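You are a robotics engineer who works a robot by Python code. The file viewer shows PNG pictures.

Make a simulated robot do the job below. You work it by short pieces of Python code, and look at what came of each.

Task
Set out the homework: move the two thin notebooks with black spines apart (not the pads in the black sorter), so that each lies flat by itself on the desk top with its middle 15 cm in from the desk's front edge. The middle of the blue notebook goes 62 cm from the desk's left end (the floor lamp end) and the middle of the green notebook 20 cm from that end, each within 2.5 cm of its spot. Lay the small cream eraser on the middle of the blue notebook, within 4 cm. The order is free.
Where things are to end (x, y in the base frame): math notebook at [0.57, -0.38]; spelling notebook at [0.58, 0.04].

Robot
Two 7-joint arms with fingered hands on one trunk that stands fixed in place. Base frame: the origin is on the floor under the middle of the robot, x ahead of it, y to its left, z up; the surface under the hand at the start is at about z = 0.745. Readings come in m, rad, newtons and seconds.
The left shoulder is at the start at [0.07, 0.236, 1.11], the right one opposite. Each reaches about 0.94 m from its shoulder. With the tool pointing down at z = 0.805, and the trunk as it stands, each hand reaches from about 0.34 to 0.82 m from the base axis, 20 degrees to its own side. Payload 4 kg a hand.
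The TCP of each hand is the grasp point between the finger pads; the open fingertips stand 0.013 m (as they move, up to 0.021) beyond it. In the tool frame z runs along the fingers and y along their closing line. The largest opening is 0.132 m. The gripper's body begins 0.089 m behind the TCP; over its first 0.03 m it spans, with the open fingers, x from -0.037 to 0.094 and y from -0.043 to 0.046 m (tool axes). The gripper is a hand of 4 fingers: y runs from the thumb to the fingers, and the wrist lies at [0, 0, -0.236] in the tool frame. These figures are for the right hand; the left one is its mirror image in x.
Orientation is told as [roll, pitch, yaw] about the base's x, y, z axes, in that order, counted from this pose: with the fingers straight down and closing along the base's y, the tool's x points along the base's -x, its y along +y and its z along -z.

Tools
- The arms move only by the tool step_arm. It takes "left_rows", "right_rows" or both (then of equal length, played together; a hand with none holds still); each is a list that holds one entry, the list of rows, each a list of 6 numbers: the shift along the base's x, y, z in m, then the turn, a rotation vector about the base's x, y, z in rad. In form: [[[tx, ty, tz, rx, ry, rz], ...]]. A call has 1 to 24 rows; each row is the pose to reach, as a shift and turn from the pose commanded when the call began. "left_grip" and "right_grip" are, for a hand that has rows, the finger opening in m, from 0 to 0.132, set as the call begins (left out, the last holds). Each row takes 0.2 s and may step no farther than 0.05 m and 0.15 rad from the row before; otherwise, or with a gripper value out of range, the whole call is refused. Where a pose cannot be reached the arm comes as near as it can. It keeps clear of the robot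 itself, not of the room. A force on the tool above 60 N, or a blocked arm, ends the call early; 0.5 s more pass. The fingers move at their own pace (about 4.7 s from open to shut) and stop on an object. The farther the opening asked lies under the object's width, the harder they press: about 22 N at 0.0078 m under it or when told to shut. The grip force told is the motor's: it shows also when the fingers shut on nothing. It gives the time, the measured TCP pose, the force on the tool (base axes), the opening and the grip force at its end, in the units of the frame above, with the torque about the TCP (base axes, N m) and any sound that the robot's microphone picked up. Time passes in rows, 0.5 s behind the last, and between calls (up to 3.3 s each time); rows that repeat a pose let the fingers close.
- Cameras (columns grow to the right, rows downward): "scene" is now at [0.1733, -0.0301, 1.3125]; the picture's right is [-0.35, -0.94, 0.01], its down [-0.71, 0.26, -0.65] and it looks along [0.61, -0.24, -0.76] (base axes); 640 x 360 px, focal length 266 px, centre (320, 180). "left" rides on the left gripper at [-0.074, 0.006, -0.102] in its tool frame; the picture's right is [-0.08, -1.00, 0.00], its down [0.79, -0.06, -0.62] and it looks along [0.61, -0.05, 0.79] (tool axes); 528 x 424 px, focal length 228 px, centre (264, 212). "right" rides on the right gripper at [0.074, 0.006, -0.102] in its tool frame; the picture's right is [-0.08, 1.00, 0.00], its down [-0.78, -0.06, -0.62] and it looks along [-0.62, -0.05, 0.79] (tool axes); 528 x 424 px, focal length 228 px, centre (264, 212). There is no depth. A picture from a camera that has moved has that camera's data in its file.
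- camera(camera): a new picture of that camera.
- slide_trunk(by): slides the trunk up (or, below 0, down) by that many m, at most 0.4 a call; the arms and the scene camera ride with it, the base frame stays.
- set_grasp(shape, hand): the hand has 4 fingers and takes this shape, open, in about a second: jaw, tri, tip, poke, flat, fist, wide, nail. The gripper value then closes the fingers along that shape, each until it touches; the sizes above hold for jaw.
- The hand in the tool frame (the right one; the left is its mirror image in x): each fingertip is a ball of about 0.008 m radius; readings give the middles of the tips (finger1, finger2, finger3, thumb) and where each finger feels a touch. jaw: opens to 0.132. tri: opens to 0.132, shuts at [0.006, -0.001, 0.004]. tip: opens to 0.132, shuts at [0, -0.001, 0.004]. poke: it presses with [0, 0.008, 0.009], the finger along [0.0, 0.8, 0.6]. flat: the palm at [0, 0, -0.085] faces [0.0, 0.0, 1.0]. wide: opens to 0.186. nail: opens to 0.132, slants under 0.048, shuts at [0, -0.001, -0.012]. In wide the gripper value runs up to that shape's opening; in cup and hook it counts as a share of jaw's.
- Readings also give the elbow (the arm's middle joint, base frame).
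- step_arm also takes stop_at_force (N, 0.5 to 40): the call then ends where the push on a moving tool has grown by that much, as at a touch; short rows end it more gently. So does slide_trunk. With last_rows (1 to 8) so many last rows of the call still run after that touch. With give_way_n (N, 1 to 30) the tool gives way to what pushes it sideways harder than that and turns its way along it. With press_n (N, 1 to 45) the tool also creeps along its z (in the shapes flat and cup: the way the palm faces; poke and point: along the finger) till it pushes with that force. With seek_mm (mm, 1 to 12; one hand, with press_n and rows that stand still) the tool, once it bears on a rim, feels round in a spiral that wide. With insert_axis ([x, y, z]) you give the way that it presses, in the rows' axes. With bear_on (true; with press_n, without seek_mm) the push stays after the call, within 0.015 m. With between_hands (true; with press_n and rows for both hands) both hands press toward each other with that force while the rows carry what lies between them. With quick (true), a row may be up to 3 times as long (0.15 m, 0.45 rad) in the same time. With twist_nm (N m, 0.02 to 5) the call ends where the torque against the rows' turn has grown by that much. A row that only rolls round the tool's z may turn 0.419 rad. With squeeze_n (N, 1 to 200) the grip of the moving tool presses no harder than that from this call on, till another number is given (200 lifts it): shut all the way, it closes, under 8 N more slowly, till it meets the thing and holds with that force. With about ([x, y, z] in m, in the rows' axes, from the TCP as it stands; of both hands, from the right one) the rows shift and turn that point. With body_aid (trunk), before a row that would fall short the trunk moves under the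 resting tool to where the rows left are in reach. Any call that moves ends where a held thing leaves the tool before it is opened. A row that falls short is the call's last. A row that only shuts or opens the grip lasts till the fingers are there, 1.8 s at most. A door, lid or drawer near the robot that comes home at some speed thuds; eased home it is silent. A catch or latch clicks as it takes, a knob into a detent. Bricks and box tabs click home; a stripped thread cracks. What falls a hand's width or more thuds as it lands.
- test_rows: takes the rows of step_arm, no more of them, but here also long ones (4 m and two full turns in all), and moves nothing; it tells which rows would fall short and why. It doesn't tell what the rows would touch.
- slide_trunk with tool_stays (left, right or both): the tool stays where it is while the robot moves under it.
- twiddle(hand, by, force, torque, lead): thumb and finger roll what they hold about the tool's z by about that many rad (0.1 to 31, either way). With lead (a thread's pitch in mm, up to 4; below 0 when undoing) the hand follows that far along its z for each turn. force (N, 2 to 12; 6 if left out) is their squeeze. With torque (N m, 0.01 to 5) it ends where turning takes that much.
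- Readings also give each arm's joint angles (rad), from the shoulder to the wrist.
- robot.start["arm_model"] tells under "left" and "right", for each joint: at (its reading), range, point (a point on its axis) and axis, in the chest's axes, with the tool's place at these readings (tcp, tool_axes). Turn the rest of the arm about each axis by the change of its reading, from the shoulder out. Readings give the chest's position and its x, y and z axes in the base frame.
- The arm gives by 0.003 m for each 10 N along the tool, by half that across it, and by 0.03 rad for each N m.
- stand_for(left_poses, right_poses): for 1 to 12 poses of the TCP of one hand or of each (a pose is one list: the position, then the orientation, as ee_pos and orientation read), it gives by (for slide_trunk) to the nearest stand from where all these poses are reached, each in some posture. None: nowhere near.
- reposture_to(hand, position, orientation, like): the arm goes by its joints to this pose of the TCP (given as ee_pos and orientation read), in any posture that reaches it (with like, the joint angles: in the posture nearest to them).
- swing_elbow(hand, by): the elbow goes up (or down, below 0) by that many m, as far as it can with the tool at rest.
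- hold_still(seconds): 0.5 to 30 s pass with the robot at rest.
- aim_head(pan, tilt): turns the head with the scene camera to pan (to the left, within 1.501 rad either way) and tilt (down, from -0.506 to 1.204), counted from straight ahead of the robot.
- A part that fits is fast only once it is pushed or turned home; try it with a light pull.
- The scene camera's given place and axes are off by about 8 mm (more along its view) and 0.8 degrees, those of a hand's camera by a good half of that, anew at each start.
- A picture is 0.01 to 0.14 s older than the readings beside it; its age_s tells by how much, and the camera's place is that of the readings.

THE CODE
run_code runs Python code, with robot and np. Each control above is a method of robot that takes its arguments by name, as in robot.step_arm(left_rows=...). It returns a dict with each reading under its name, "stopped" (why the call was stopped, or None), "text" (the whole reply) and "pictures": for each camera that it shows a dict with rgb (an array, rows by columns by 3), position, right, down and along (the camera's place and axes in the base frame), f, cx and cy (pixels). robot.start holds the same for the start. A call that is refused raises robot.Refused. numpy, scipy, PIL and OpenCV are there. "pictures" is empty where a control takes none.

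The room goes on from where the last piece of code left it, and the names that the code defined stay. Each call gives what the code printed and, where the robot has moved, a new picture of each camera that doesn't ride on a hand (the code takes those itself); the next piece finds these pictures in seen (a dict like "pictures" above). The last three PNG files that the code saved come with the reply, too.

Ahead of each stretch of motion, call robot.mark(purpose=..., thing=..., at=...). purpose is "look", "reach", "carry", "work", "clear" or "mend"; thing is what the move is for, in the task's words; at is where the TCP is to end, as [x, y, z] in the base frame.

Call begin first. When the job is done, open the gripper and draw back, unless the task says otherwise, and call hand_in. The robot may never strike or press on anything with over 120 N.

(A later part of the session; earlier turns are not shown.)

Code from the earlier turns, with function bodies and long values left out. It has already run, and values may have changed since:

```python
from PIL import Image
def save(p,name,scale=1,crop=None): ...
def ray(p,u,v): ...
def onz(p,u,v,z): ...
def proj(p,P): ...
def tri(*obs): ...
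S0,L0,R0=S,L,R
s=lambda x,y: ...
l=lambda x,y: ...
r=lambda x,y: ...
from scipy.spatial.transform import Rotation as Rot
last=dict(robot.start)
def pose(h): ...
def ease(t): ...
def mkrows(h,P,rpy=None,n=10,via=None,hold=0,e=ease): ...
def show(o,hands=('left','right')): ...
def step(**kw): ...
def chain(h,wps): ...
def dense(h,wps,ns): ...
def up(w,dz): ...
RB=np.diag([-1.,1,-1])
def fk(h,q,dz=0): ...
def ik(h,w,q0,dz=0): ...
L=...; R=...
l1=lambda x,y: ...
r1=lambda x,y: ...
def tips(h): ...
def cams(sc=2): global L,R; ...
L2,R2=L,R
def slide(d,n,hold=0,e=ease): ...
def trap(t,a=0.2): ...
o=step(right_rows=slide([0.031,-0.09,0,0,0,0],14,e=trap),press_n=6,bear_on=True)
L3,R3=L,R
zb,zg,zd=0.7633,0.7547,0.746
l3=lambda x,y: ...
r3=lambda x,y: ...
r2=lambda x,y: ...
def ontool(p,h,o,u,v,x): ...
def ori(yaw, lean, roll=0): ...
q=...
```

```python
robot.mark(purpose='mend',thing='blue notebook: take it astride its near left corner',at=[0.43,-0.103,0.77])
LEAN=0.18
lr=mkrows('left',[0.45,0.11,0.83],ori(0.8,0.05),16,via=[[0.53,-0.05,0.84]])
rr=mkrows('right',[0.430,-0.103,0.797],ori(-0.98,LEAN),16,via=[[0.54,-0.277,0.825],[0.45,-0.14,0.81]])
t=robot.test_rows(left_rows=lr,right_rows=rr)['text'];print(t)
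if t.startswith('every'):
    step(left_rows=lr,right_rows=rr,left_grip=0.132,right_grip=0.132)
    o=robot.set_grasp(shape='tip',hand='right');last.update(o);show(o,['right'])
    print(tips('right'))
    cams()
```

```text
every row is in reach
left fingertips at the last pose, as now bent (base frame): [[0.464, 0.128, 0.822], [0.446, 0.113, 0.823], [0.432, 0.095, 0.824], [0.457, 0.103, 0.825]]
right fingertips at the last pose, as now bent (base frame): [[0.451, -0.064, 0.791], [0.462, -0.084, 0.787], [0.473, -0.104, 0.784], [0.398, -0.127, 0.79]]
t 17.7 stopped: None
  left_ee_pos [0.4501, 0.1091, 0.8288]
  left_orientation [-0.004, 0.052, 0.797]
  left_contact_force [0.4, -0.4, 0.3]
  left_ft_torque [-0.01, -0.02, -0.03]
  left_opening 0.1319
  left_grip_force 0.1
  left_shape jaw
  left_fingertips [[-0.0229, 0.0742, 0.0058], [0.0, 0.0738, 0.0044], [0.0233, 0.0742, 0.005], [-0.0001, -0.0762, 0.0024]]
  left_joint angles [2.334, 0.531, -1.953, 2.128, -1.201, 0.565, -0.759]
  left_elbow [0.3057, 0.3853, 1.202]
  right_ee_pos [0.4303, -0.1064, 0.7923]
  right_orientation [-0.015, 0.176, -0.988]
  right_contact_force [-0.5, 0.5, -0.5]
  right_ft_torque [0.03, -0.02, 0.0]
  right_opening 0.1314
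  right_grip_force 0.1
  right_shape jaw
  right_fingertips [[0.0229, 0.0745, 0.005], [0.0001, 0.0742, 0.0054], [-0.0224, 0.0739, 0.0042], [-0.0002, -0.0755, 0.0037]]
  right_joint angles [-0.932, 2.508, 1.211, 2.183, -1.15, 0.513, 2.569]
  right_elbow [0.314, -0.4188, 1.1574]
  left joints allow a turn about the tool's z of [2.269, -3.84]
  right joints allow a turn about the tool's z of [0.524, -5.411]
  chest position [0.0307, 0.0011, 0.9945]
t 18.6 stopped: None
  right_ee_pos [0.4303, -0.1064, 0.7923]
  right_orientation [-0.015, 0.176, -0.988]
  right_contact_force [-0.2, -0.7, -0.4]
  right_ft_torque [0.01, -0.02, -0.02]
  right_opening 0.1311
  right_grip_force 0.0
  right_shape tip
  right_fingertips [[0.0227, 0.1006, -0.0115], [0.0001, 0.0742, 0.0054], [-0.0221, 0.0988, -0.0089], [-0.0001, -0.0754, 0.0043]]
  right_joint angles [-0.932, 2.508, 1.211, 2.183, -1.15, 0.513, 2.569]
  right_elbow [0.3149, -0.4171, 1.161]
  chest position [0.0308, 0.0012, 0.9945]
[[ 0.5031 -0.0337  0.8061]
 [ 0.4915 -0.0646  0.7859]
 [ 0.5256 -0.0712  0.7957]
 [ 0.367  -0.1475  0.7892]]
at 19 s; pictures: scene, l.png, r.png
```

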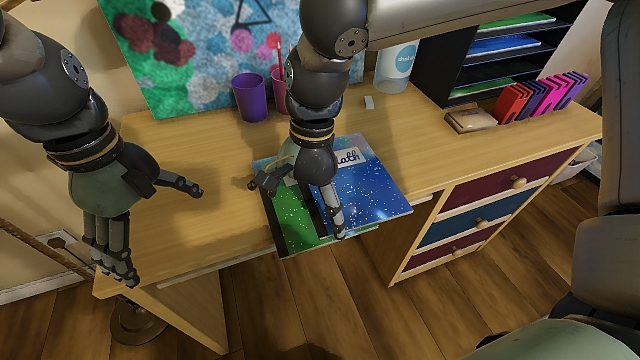

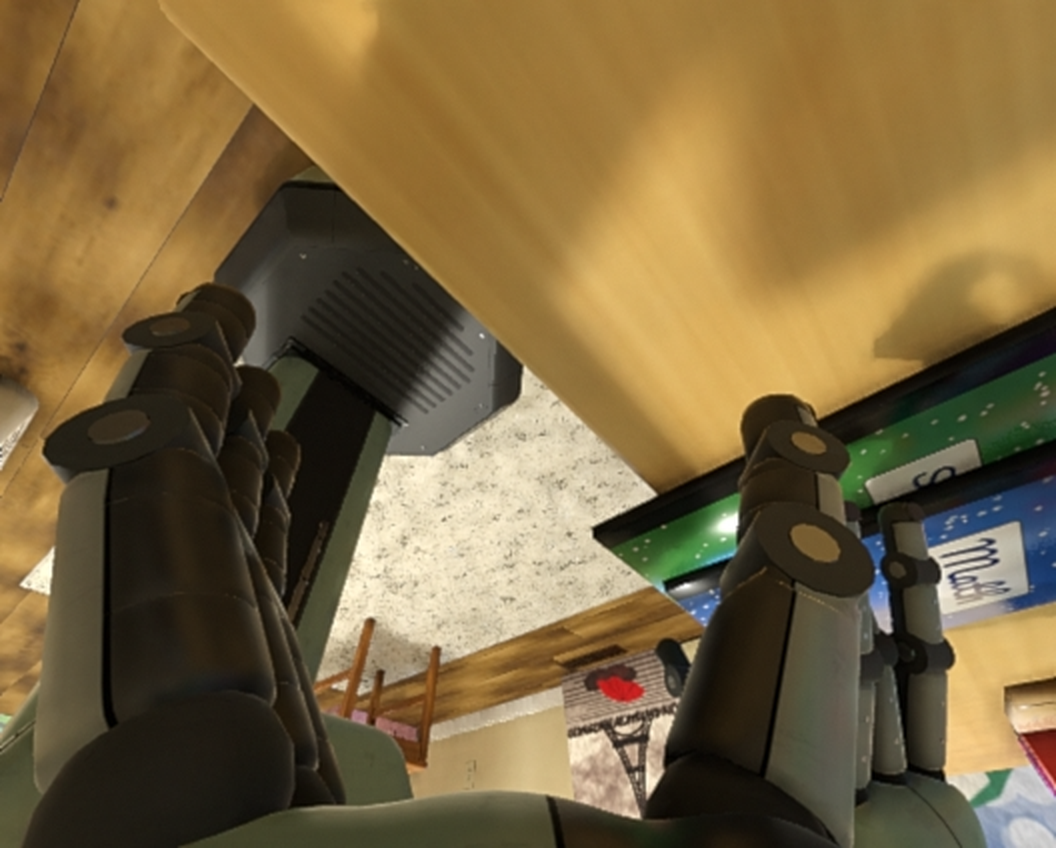

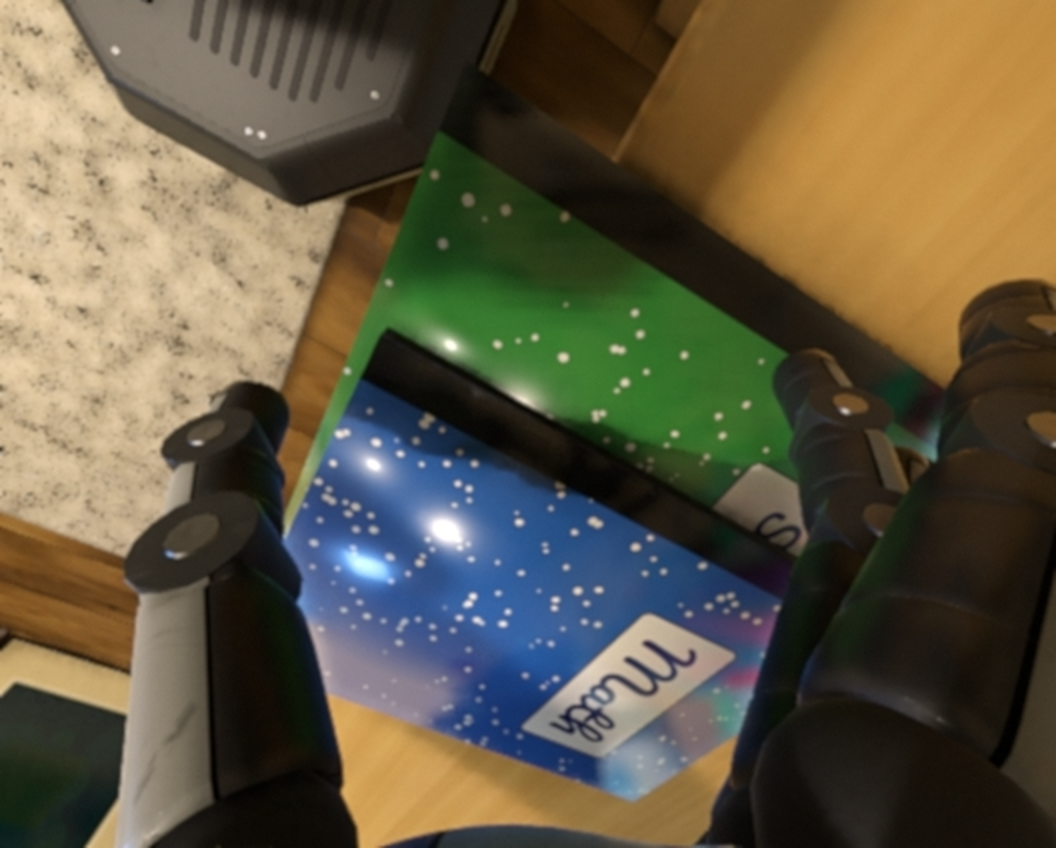

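```python
L4,R4,S4=L,R,seen['scene']
l4=lambda x,y:(L4,x/2,y/2); r4=lambda x,y:(R4,x/2,y/2)
for n_,o_,z in [('gNL',r4(470,65),zg),('gNL',l4(593,538),zg),('g left',r4(800,295),zg),('g near',r4(288,510),zg),('bNL',r4(385,335),zb),('b spine/blue',r4(362,380),zb),('b spine/blue',r4(778,600),zb),('b left bottom',r4(390,328),zg),('b left bottom',r4(795,556),zg),('bFR',r4(633,801),zb),('b right',r4(330,695),zb),('b near',r4(286,540),zb),('bNL',l4(666,592),zb),('desk corner',l4(163,10),zd),('edge',l4(655,492),zd),('edge',r4(700,0),zd),('edge',r4(615,158),zd),('lab TL',r4(735,656),zb),('lab TR',r4(600,757),zb),('lab BL',r4(650,612),zb),('lab BR',r4(521,728),zb)]:
    print(n_,onz(*o_,z))
import cv2
def ortho(p,z,name,x0=0.33,x1=0.83,y0=-0.62,y1=0.30,res=0.0007,marks=()):
    ys=np.arange(y1,y0,-res);xs=np.arange(x1,x0,-res);Y,X=np.meshgrid(ys,xs)
    D=np.stack([X,Y,np.full_like(X,z)],-1)-p['position'];zz=D@p['along']
    u=p['cx']+p['f']*(D@p['right'])/zz-.5;v=p['cy']+p['f']*(D@p['down'])/zz-.5;u[zz<=0]=-9
    im=cv2.remap(np.asarray(p['rgb']).astype(np.uint8),u.astype(np.float32),v.astype(np.float32),cv2.INTER_CUBIC)
    for x in np.arange(np.ceil(x0*20)/20,x1,.05):
        k=int((x1-x)/res);cv2.line(im,(0,k),(12,k),(255,255,255),1);cv2.putText(im,'%.2f'%x,(14,k+4),0,.4,(255,255,255))
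        for y in np.arange(np.ceil(y0*20)/20,y1,.05): cv2.circle(im,(int((y1-y)/res),k),2,(255,0,0),-1)
    for y in np.arange(np.ceil(y0*20)/20,y1,.05): cv2.putText(im,'%.2f'%y,(int((y1-y)/res)-18,12),0,.4,(255,255,255))
    for m in marks: cv2.drawMarker(im,(int((y1-m[1])/res),int((x1-m[0])/res)),(255,0,255),0,16,2)
    Image.fromarray(im).save(name)
ortho(S4,zb,'o.png')
save(S4,'s.png',7,(240,120,425,275))
```

```text
gNL [ 0.3772 -0.0426  0.7547]
gNL [ 0.3744 -0.0447  0.7547]
g left [ 0.495  -0.0443  0.7547]
g near [ 0.375  -0.215   0.7547]
bNL [ 0.3851 -0.119   0.7633]
b spine/blue [ 0.3839 -0.1376  0.7633]
b spine/blue [ 0.5767 -0.1455  0.7633]
b left bottom [ 0.3844 -0.1196  0.7547]
b left bottom [ 0.574  -0.1271  0.7547]
bFR [ 0.6268 -0.3236  0.7633]
b right [ 0.4293 -0.3171  0.7633]
b near [ 0.3804 -0.222   0.7633]
bNL [ 0.3833 -0.1196  0.7633]
desk corner [0.4211 0.2419 0.746 ]
edge [ 0.4235 -0.0408  0.746 ]
edge [ 0.4224 -0.0004  0.746 ]
edge [ 0.4233 -0.0407  0.746 ]
lab TL [ 0.5863 -0.1839  0.7633]
lab TR [ 0.5816 -0.2921  0.7633]
lab BL [ 0.5341 -0.18    0.7633]
lab BR [ 0.5291 -0.2905  0.7633]
at 19 s; pictures: o.png, s.png
```

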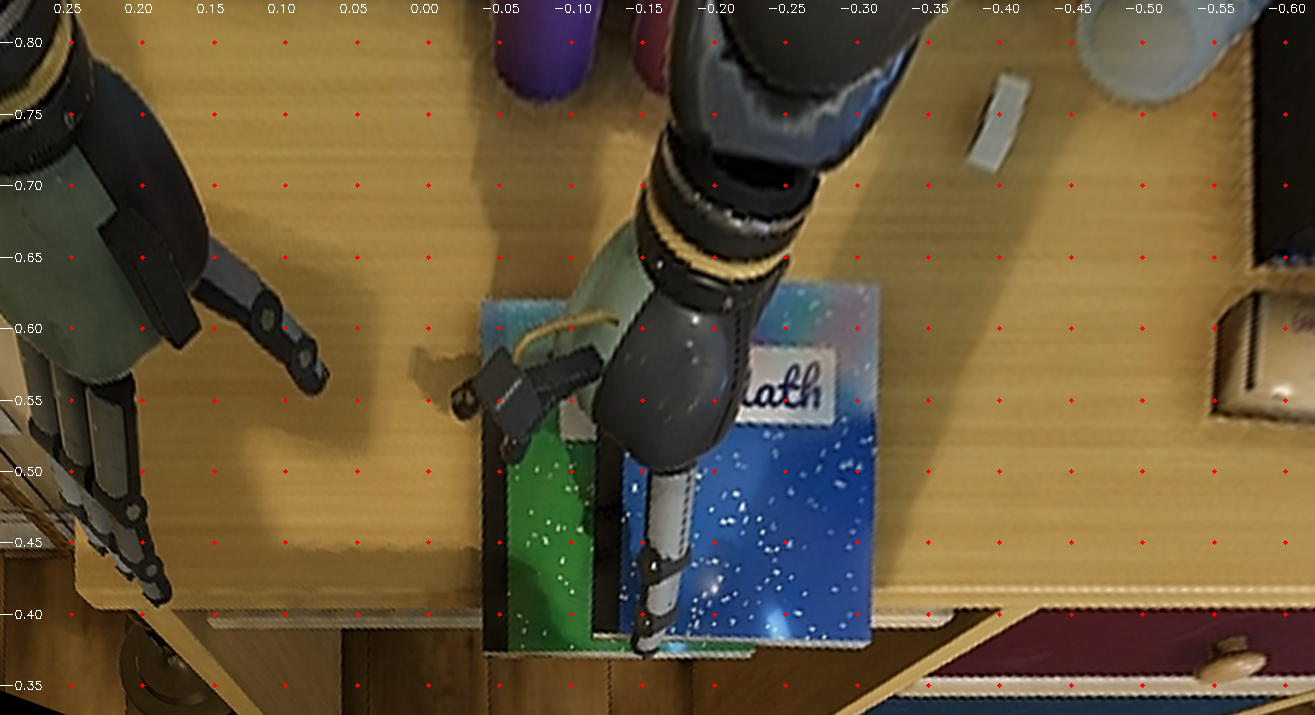

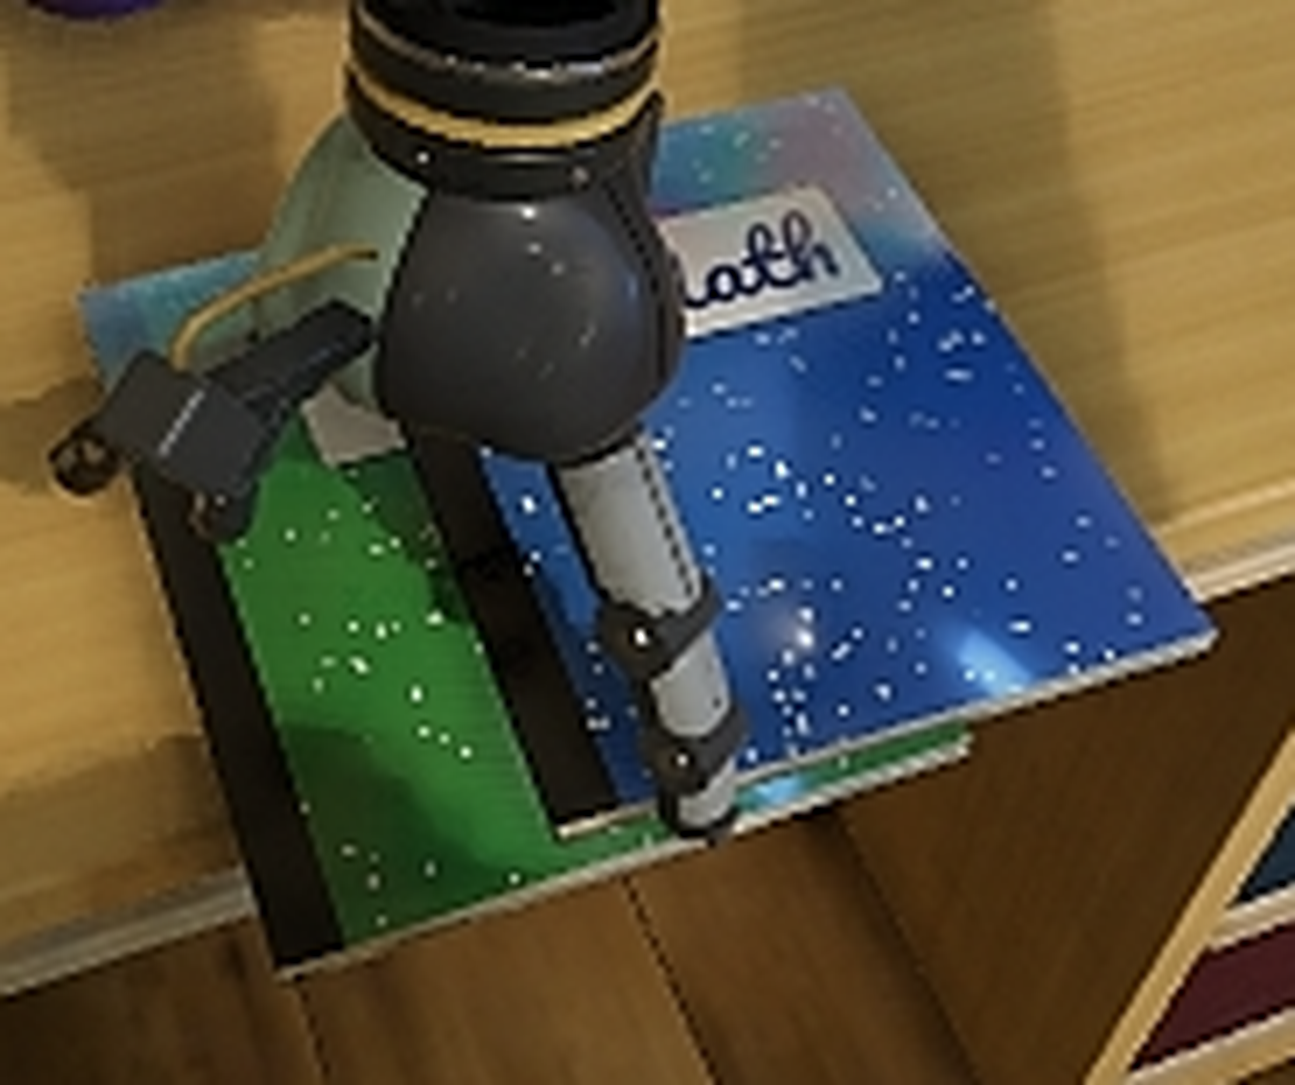

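```python
def R2d(a): return np.array([[np.cos(a),-np.sin(a)],[np.sin(a),np.cos(a)]])
def straddle(c_,th,zf,zt,F=(-0.0095,0.105),T=(-0.1325,0.019),lean=LEAN):
    f=np.r_[np.array(c_)+R2d(th)@F,zf];t=np.r_[np.array(c_)+R2d(th)@T,zt]
    d=f-t;yaw=np.arctan2(-d[0],d[1]);roll=np.arcsin(d[2]/np.linalg.norm(d))
    e=ori(yaw,lean,roll);Rm=Rot.from_euler('xyz',e).as_matrix()@RB
    return list((f+t)/2-Rm@np.array([0,-0.0007,0.0054]))+e
c0=np.array([0.5055,-0.221]);cB=np.array([0.574,-0.378])
w=straddle(c0+[-0.006,0.008],-0.04,0.7645,0.765);print(np.array(w))
robot.mark(purpose='reach',thing='blue notebook',at=[float(x) for x in w[:3]])
o=step(right_rows=mkrows('right',w[:3],w[3:],8,via=[[w[0]-0.002,w[1]+0.012,0.782]]))
print(tips('right'))
```

```text
[ 0.4322 -0.1486  0.7701 -0.0034  0.18   -1.0012]
t 20.6 stopped: None
  right_ee_pos [0.4329, -0.1494, 0.7713]
  right_orientation [-0.004, 0.18, -0.995]
  right_contact_force [-0.1, 0.1, 0.3]
  right_ft_torque [-0.02, 0.0, 0.01]
  right_opening 0.1306
  right_grip_force 0.0
  right_shape tip
  right_fingertips [[0.0232, 0.1024, -0.0128], [0.0001, 0.0742, 0.0054], [-0.0236, 0.1029, -0.012], [0.0002, -0.0747, 0.0043]]
  right_joint angles [-0.929, 2.396, 1.122, 2.218, -1.147, 0.459, 2.471]
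  right_elbow [0.2998, -0.4495, 1.1428]
  right joints allow a turn about the tool's z of [0.524, -5.411]
  chest position [0.0308, 0.001, 0.9945]
[[ 0.5076 -0.0763  0.7876]
 [ 0.4945 -0.1081  0.7657]
 [ 0.533  -0.1146  0.7785]
 [ 0.3697 -0.1893  0.7674]]
at 21 s; pictures: scene
```

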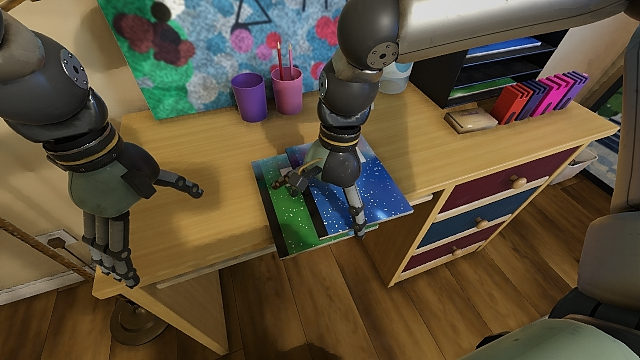

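```python
def blue_w(cy):
    s_=(cy-c0[1])/(cB[1]-c0[1]);c_=c0+(cB-c0)*s_
    if s_<0: c_[0]=c0[0]-0.006*(cy-c0[1])/0.008
    th=np.interp(-cy,[0.221,0.33],[-0.04,-0.19])
    zt=np.interp(-cy,[0.297,0.33],[0.7645,0.757])
    return straddle(c_,th,0.7643,zt)
n=20
W=[blue_w(-0.213+(-0.330+0.213)*trap((i+1)/n)) for i in range(n)]
robot.mark(purpose='carry',thing='blue notebook',at=[float(x) for x in straddle(cB,0,0.756,0.756)[:3]])
o=step(right_rows=chain('right',W),stop_at_force=15)
print(np.array(W[-1]));print(tips('right'))
R=robot.camera(camera='right')['pictures']['right'];save(R,'r.png',2)
S=robot.camera(camera='scene')['pictures']['scene'];ortho(S,zg,'o.png')
```

```text
t 26.5 stopped: None
  right_ee_pos [0.4959, -0.2553, 0.7664]
  right_orientation [0.055, 0.185, -1.14]
  right_contact_force [-0.1, -0.4, 0.2]
  right_ft_torque [0.0, -0.02, 0.0]
  right_opening 0.131
  right_grip_force 0.1
  right_shape tip
  right_fingertips [[0.0232, 0.1024, -0.0128], [0.0001, 0.0742, 0.0054], [-0.0236, 0.1029, -0.012], [-0.0006, -0.0749, 0.0032]]
  right_touch [None, [-0.0057, 0.0705, 0.0044], None, [-0.0045, -0.0668, 0.0012]]
  right_joint angles [-0.824, 2.21, 0.897, 2.04, -1.162, 0.449, 2.218]
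  right_elbow [0.2494, -0.5005, 1.1302]
  right joints allow a turn about the tool's z of [0.873, -5.236]
  chest position [0.0318, 0.0007, 0.9926]
[ 0.4958 -0.2564  0.766   0.0494  0.1798 -1.1418]
[[ 0.5801 -0.1953  0.7888]
 [ 0.5633 -0.2239  0.7651]
 [ 0.5997 -0.2367  0.7794]
 [ 0.4278 -0.2858  0.7591]]
at 27 s; pictures: scene, r.png, o.png
```

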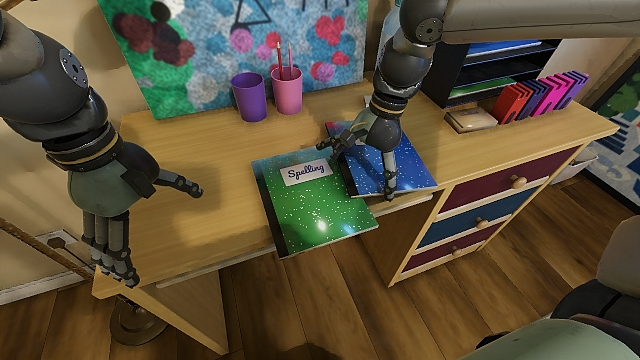

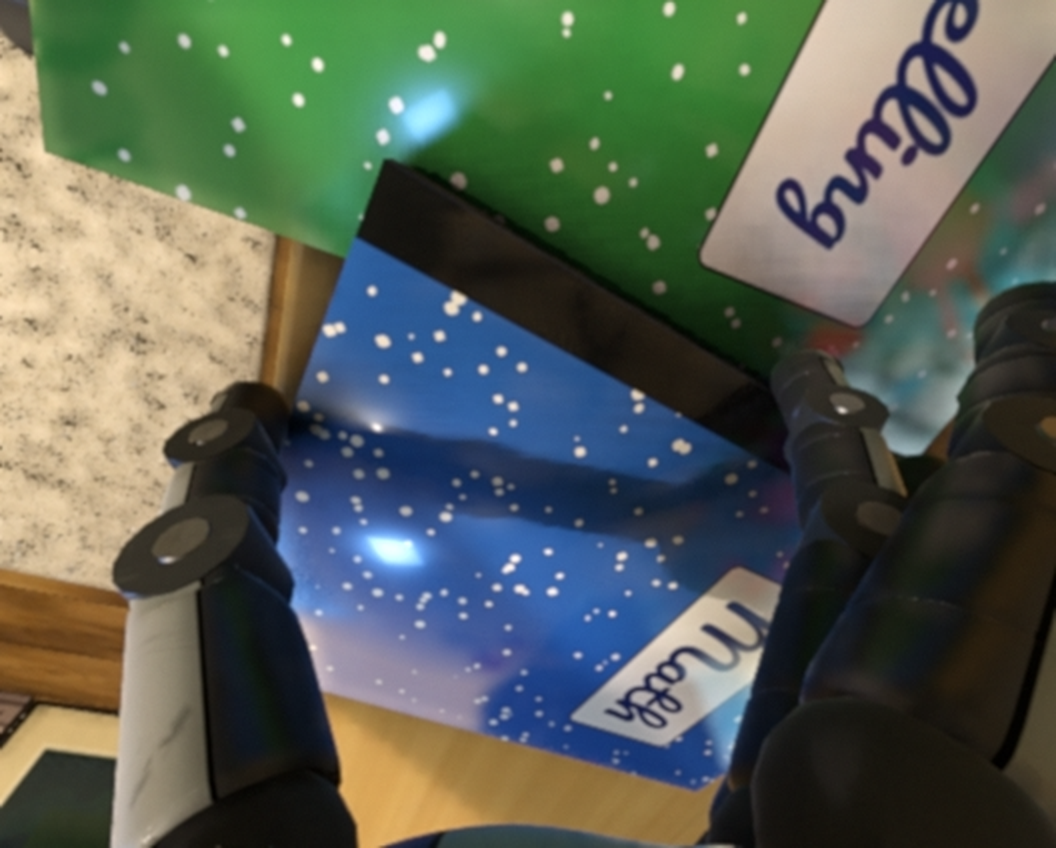

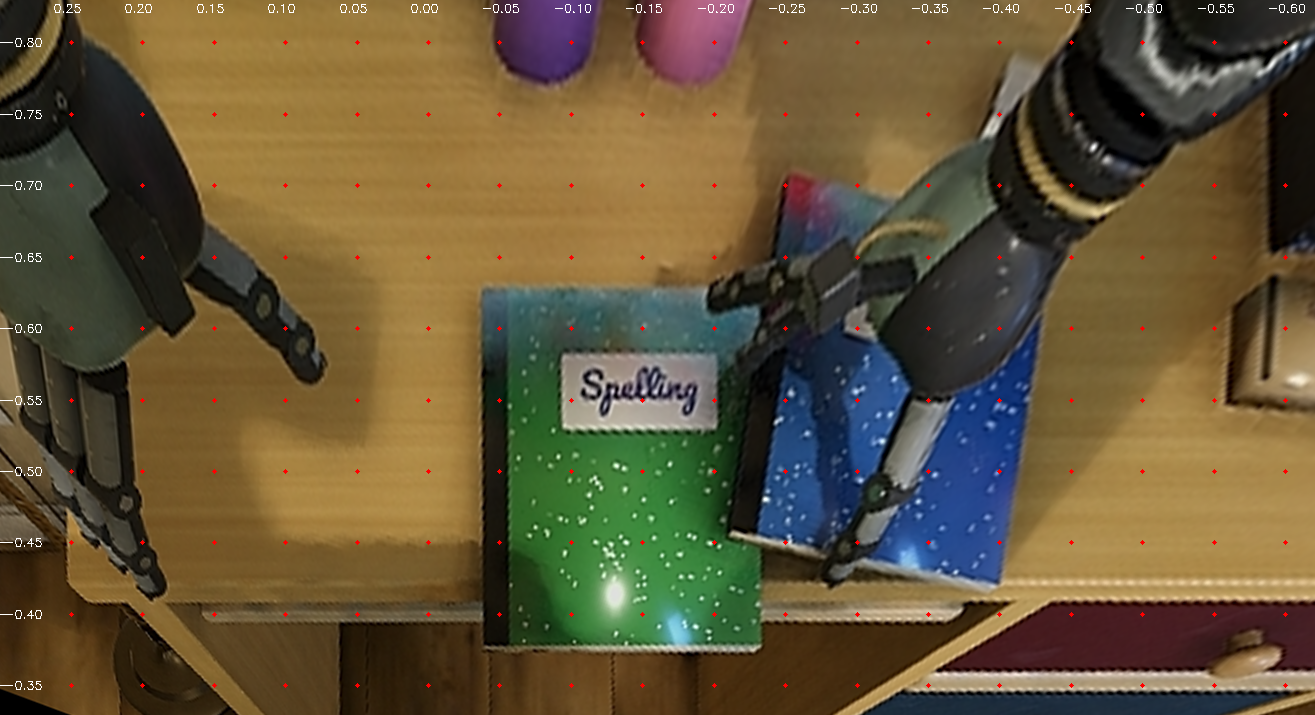

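```python
R5=R;r5=lambda x,y:(R5,x/2,y/2)
for n_,o_,z in [('gNR',r5(46,152),zg),('g right',r5(343,259),zg),('bNL',r5(386,160),zb),('b spine',r5(357,237),zb),('b spine',r5(780,470),zb),('bFR',r5(697,792),zg),('edge',r5(275,240),zd)]:
    print(n_,onz(*o_,z))
ge=(onz(*r5(46,152),zg)[1]+onz(*r5(343,259),zg)[1])/2;print(ge)
```

```text
gNR [ 0.3737 -0.2338  0.7547]
g right [ 0.4404 -0.2349  0.7547]
bNL [ 0.4482 -0.2093  0.7633]
b spine [ 0.4451 -0.2269  0.7633]
b spine [ 0.5791 -0.251   0.7633]
bFR [ 0.6631 -0.4467  0.7547]
edge [ 0.4203 -0.238   0.746 ]
-0.23434499849746743
at 27 s; pictures: none, as the robot has not moved
```

```python
def blue_w2(cy):
    s_=(cy-c0[1])/(-0.380-c0[1]);c_=np.array([c0[0]+(cB[0]-c0[0])*s_,cy])
    th=np.interp(-cy,[0.353,0.380],[-0.19,0.0])
    zf=np.interp(-cy,[0.346,0.354],[0.7643,0.7558])
    zt=np.interp(-cy,[0.33,0.354],[0.757,0.7555])
    return straddle(c_,th,zf,zt)
cys=[-0.331,-0.335,-0.339,-0.343,-0.347,-0.350,-0.353,-0.356,-0.359,-0.362,-0.365,-0.368,-0.371,-0.374,-0.377,-0.379,-0.380]
W=[blue_w2(y) for y in cys]
o=step(right_rows=chain('right',W),stop_at_force=12)
print(np.array(W[-1]));print(tips('right'))
R=robot.camera(camera='right')['pictures']['right'];save(R,'r.png',2)
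S=robot.camera(camera='scene')['pictures']['scene'];ortho(S,zg,'o.png',marks=[cB])
```

```text
t 31.1 stopped: None
  right_ee_pos [0.505, -0.3174, 0.7611]
  right_orientation [0.005, 0.176, -0.962]
  right_contact_force [-0.4, 0.2, 1.6]
  right_ft_torque [0.01, -0.05, 0.01]
  right_opening 0.1313
  right_grip_force 0.0
  right_shape tip
  right_fingertips [[0.0232, 0.1024, -0.0128], [0.0006, 0.0756, 0.0048], [-0.0236, 0.1029, -0.012], [0.0004, -0.076, 0.0043]]
  right_touch [None, [-0.0056, 0.0699, 0.0066], None, [-0.0062, -0.0701, 0.0061]]
  right_joint angles [-0.75, 2.241, 0.714, 1.894, -1.19, 0.543, 1.834]
  right_elbow [0.246, -0.496, 1.1448]
  right joints allow a turn about the tool's z of [1.222, -4.887]
  chest position [0.0318, 0.0009, 0.9929]
[ 0.5041 -0.3184  0.761   0.002   0.18   -0.9603]
[[ 0.5772 -0.2421  0.7783]
 [ 0.5663 -0.273   0.7569]
 [ 0.6039 -0.2794  0.7693]
 [ 0.442  -0.3599  0.7566]]
at 31 s; pictures: scene, r.png, o.png
```

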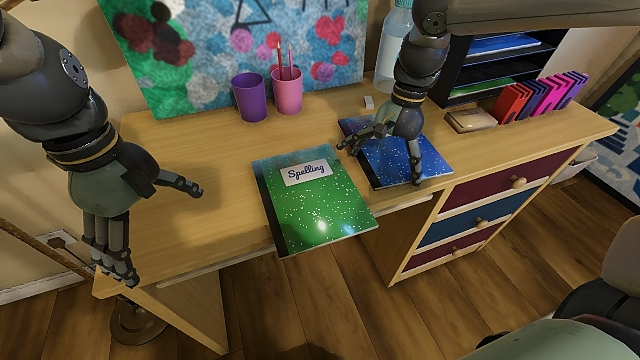

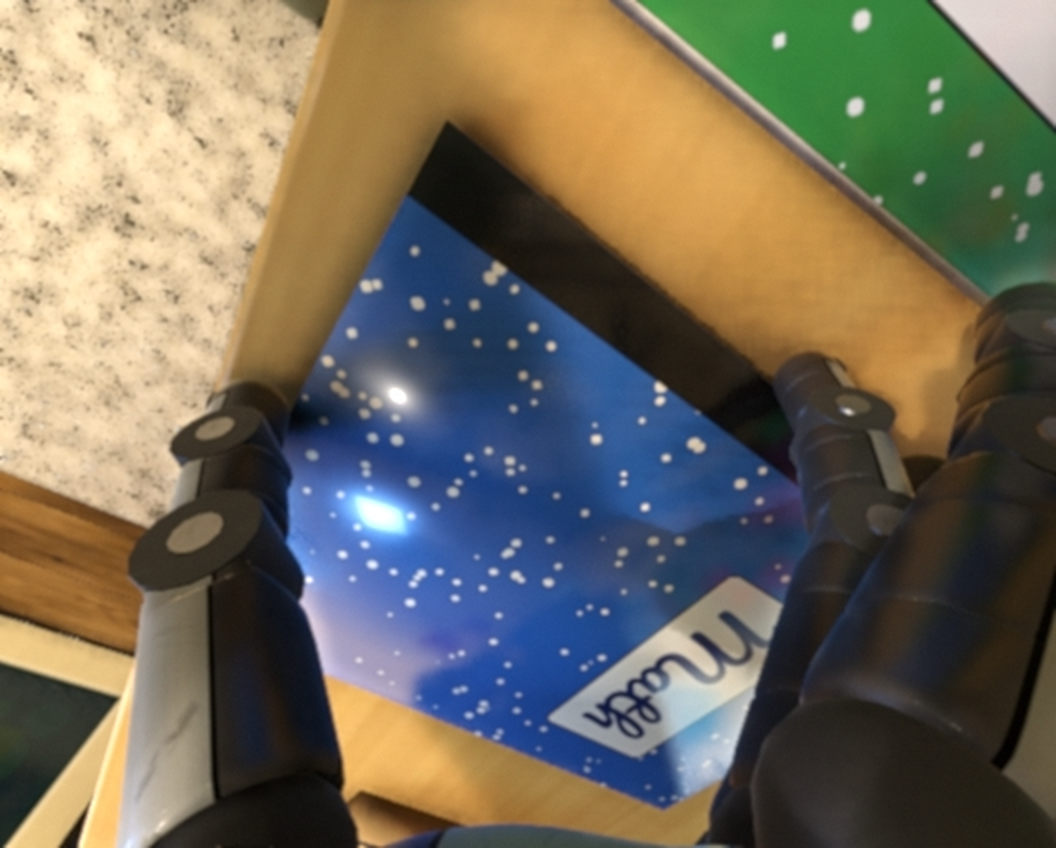

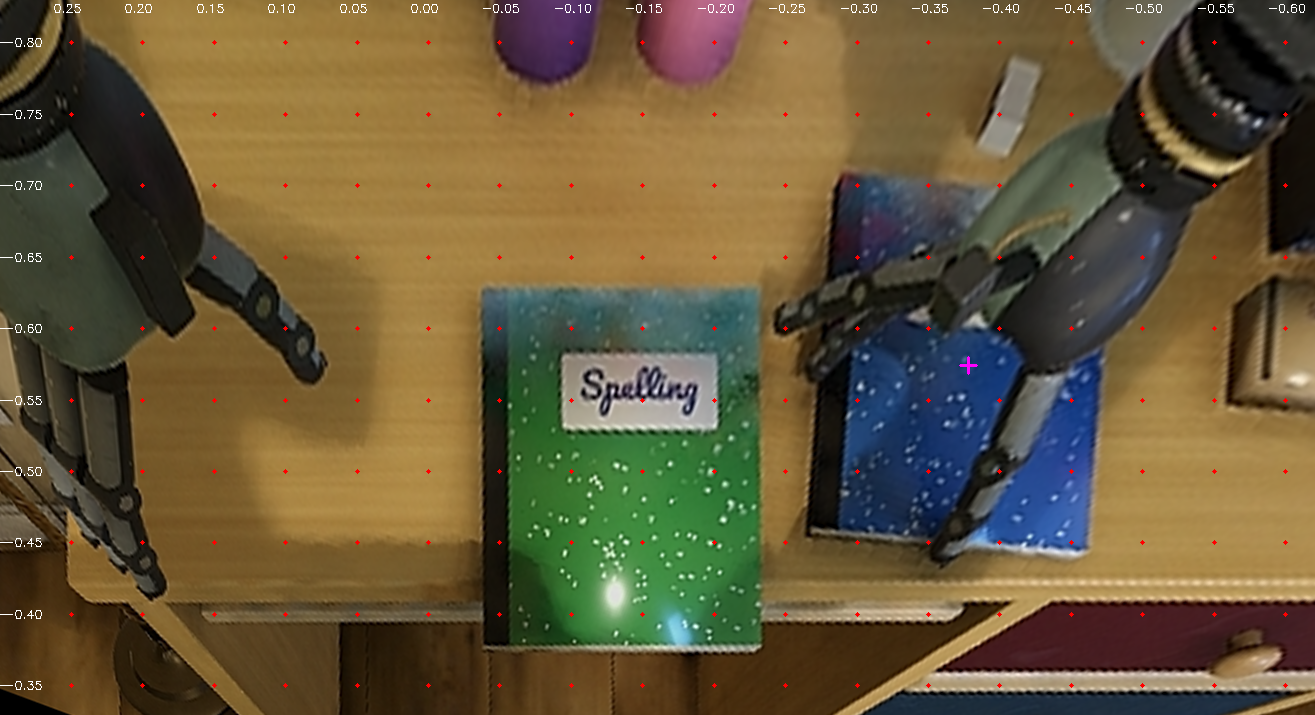

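```python
R6,S6=R,S;r6=lambda x,y:(R6,x/2,y/2)
for n_,o_,z in [('bNL',r6(447,122),zg),('b spine',r6(408,194),zg),('b spine',r6(795,482),zg),('bFR',r6(667,811),zg),('g right',r6(640,0),zg),('g right',r6(985,295),zg),('edge',r6(328,0),zd),('edge',r6(220,385),zd)]:
    print(n_,onz(*o_,z))
print('centre',(onz(*r6(447,122),zg)+onz(*r6(667,811),zg))/2)
save(S4,'s.png',20,(352,85,392,118))
save(R3,'r.png',16,(140,305,200,365))
save(R0,'l.png',16,(250,200,300,250))
for z in (0.95,1.0,1.05): print('bottle top',onz(S0,401,36,z),onz(R0,195,400,z))
print(tri((S0,401,36),(R0,195,400)))
```

```text
bNL [ 0.4555 -0.2711  0.7547]
b spine [ 0.4538 -0.2884  0.7547]
b spine [ 0.5905 -0.3012  0.7547]
bFR [ 0.6899 -0.489   0.7547]
g right [ 0.4795 -0.2338  0.7547]
g right [ 0.5888 -0.2353  0.7547]
edge [ 0.4227 -0.2643  0.746 ]
edge [ 0.4234 -0.3667  0.746 ]
centre [ 0.5727 -0.3801  0.7547]
bottle top [ 0.9808 -0.6316  0.95  ] [ 1.0923 -0.6109  0.95  ]
bottle top [ 0.8694 -0.5486  1.    ] [ 0.8614 -0.5404  1.    ]
bottle top [ 0.758  -0.4656  1.05  ] [ 0.6305 -0.4698  1.05  ]
(array([ 0.8605, -0.5411,  1.0021]), [array([-0.4,  0.7]), array([-1. ,  1.7])])
at 31 s; pictures: s.png, r.png, l.png
```

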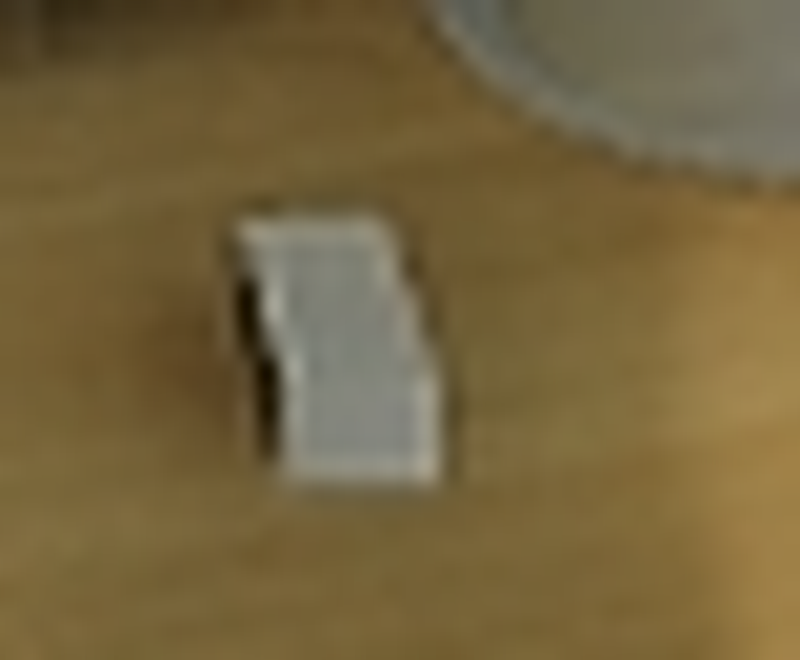

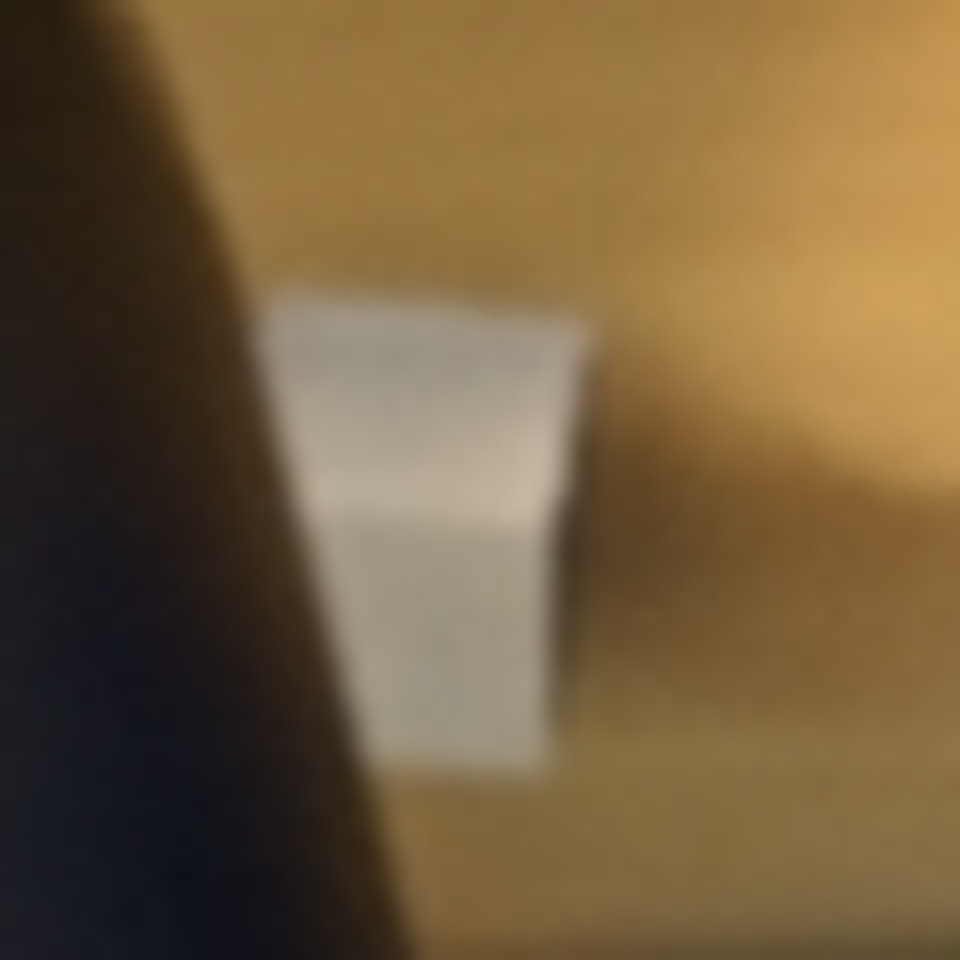

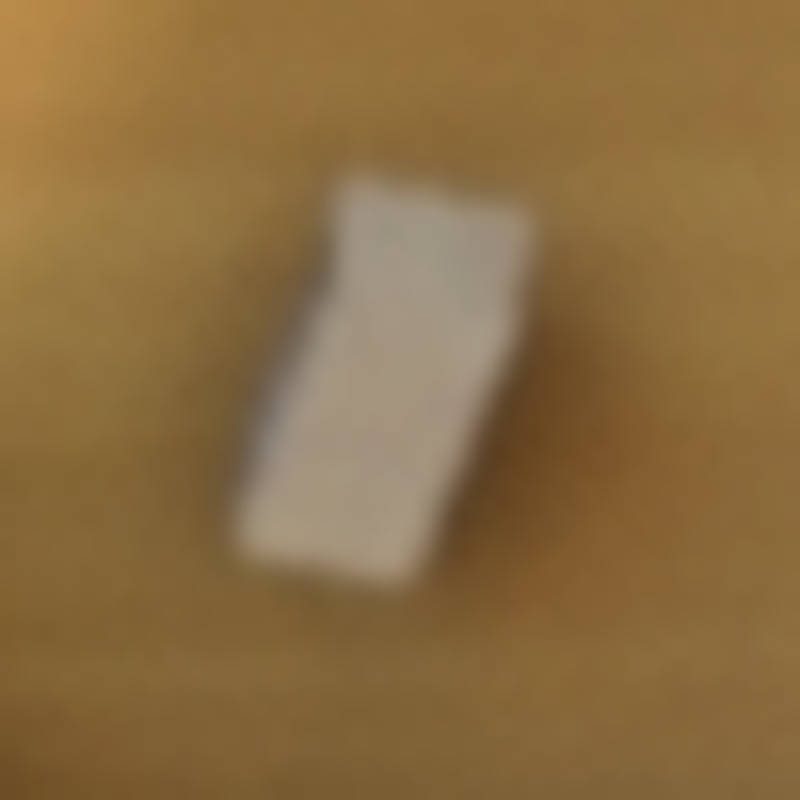

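```python
e0=lambda x,y:(R0,250+x/16,200+y/16);e3=lambda x,y:(R3,140+x/16,305+y/16)
print('near-left bottom',tri(e0(538,205),e3(595,320)),onz(*e0(538,205),zd),onz(*e3(595,320),zd))
print('near-left top',tri(e0(525,325),e3(560,528)))
print('far-left top',tri(e0(412,592),e3(548,778)))
for z in (0.762,0.766):
    E=np.array([onz(*e0(*p),z) for p in [(525,325),(412,592),(232,555),(335,292)]]);print(E,E.mean(0))
g0=np.array([0.4995,-0.1385]);cG=np.array([0.576,0.042])
# left hand, jaw: thumb on green's right edge, foremost finger on its near edge
def lstraddle(c_,yaw,lean,zc,back=0.0):
    tp=np.array(last['left_fingertips']);tp=np.array([[-0.023,0.074,0.0054],[0,-0.076,0.005]])
    roll=0
    for _ in range(5):
        e=ori(yaw,lean,roll);Rm=Rot.from_euler('xyz',e).as_matrix()@RB;f,t=tp@Rm.T
        roll-=(f[2]-t[2])/0.15
    P=np.array([c_[0]-0.1245-0.008-back-f[0],c_[1]-0.097-0.008-back-t[1],zc-t[2]])
    return list(P)+e,P+f,P+t
for yaw in (0.7,0.75,0.8,0.85):
    w,f,t=lstraddle(g0,yaw,0.18,0.7558);d=g0-[t[0],f[1]];print(yaw,np.array(w),f,t,d,np.cross(np.r_[d,0],np.r_[(cG-g0)/np.linalg.norm(cG-g0),0])[2])
```

```text
near-left bottom (array([ 0.7237, -0.3945,  0.7507]), [array([0.2, 0.2]), array([-0.4, -0.4])]) [ 0.7269 -0.3946  0.746 ] [ 0.7341 -0.3987  0.746 ]
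near-left top (array([ 0.7333, -0.3969,  0.761 ]), [array([0.1, 0.1]), array([-0.2, -0.3])])
far-left top (array([ 0.7763, -0.4117,  0.7611]), [array([0.1, 0. ]), array([-0.1, -0.1])])
[[ 0.732  -0.3972  0.762 ]
 [ 0.7752 -0.4118  0.762 ]
 [ 0.7675 -0.434   0.762 ]
 [ 0.7256 -0.4194  0.762 ]] [ 0.7501 -0.4156  0.762 ]
[[ 0.7286 -0.3974  0.766 ]
 [ 0.7713 -0.4119  0.766 ]
 [ 0.7636 -0.4337  0.766 ]
 [ 0.7222 -0.4193  0.766 ]] [ 0.7464 -0.4156  0.766 ]
0.7 [ 0.3983 -0.1849  0.763   0.0306  0.1799  0.7055] [ 0.367  -0.1142  0.7558] [ 0.4464 -0.2435  0.7558] [ 0.0531 -0.0243] 0.05835439072507001
0.75 [ 0.4018 -0.1874  0.763   0.0306  0.1799  0.7555] [ 0.367  -0.1183  0.7558] [ 0.4528 -0.2435  0.7558] [ 0.0467 -0.0202] 0.0508832901193437
0.8 [ 0.4052 -0.19    0.763   0.0306  0.1799  0.8055] [ 0.367  -0.1228  0.7558] [ 0.4589 -0.2435  0.7558] [ 0.0406 -0.0157] 0.04348752094939097
0.85 [ 0.4085 -0.1928  0.763   0.0306  0.1799  0.8555] [ 0.367  -0.1275  0.7558] [ 0.4649 -0.2435  0.7558] [ 0.0346 -0.011 ] 0.03618556878649466
at 31 s; pictures: none, as the robot has not moved
```

```python
g0=np.array([0.4995,-0.138]);YL=1.08
w,f,t=lstraddle(g0,YL,0.18,0.7558);d=g0-[t[0],f[1]];print(np.array(w),f,t,d,np.cross(np.r_[d,0],np.r_[(cG-g0)/np.linalg.norm(cG-g0),0])[2])
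wl,f,t=lstraddle(g0,YL,0.18,0.7558,back=0.009)
robot.mark(purpose='reach',thing='green notebook (left hand); the right hand goes on toward the eraser',at=[float(x) for x in wl[:3]])
lr=mkrows('left',[wl[0],wl[1],0.795],wl[3:],16,via=[[wl[0],wl[1]+0.02,0.83]])
rr=mkrows('right',[0.61,-0.37,0.83],ori(-0.6,-0.15),16,via=[[0.497,-0.308,0.82]])
t=robot.test_rows(left_rows=lr,right_rows=rr)['text'];print(t)
t2=robot.test_rows(left_rows=dense('left',[[wl[0],wl[1],0.795]+wl[3:],wl,lstraddle(cG,YL,0.18,0.7558)[0]],[10,2,8]),right_rows=dense('right',[[0.61,-0.37,0.83]+ori(-0.6,-0.15),[0.73,-0.408,0.805]+ori(-0.33,-0.42),[0.748,-0.415,0.762]+ori(-0.33,-0.42)],[10,6,4]))['text'];print(t2)
if t.startswith('every') and t2.startswith('every'):
    step(left_rows=lr,right_rows=rr);print(tips('left'));cams()
```

```text
[ 0.4223 -0.2065  0.763   0.0306  0.1799  1.0855] [ 0.367  -0.1524  0.7558] [ 0.4887 -0.243   0.7558] [0.0108 0.0144] 0.00429697705029019
every row is in reach
left fingertips at the last pose, as now bent (base frame): [[0.358, -0.161, 0.787], [0.348, -0.181, 0.791], [0.337, -0.201, 0.795], [0.48, -0.251, 0.789]]
right fingertips at the last pose, as now bent (base frame): [[0.646, -0.273, 0.838], [0.652, -0.309, 0.824], [0.685, -0.298, 0.844], [0.566, -0.434, 0.826]]
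every row is in reach
left fingertips at the last pose, as now bent (base frame): [[0.444, 0.028, 0.755], [0.433, 0.008, 0.759], [0.423, -0.012, 0.763], [0.566, -0.062, 0.757]]
right fingertips at the last pose, as now bent (base frame): [[0.755, -0.311, 0.764], [0.773, -0.345, 0.757], [0.796, -0.324, 0.781], [0.724, -0.488, 0.758]]
t 34.7 stopped: None
  left_ee_pos [0.413, -0.2179, 0.7941]
  left_orientation [0.034, 0.177, 1.082]
  left_contact_force [-1.4, -0.1, -0.1]
  left_ft_torque [-0.01, 0.02, 0.01]
  left_opening 0.1319
  left_grip_force 0.1
  left_shape jaw
  left_fingertips [[-0.0229, 0.0742, 0.0058], [0.0, 0.0738, 0.0044], [0.0233, 0.0742, 0.005], [-0.0001, -0.0762, 0.0024]]
  left_joint angles [2.087, -0.267, -1.74, 1.454, -1.133, 0.576, -0.222]
  left_elbow [0.3588, 0.1145, 1.1478]
  right_ee_pos [0.606, -0.3722, 0.8291]
  right_orientation [-0.001, -0.145, -0.602]
  right_contact_force [0.8, -0.4, 0.3]
  right_ft_torque [0.01, 0.0, -0.01]
  right_opening 0.1319
  right_grip_force 0.0
  right_shape tip
  right_fingertips [[0.0232, 0.1024, -0.0128], [0.0001, 0.0735, 0.0049], [-0.0236, 0.1029, -0.012], [-0.0001, -0.0764, 0.0029]]
  right_joint angles [-0.658, 2.452, 0.613, 1.662, -1.175, 0.464, 1.381]
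  right_elbow [0.2605, -0.4458, 1.1942]
  left joints allow a turn about the tool's z of [1.396, -3.316]
  right joints allow a turn about the tool's z of [1.745, -4.363]
  chest position [0.0325, -0.0009, 0.9936]
[[ 0.3577 -0.1636  0.7868]
 [ 0.3476 -0.1835  0.7922]
 [ 0.3364 -0.2036  0.7958]
 [ 0.4798 -0.2543  0.7892]]
at 35 s; pictures: scene, l.png, r.png
```

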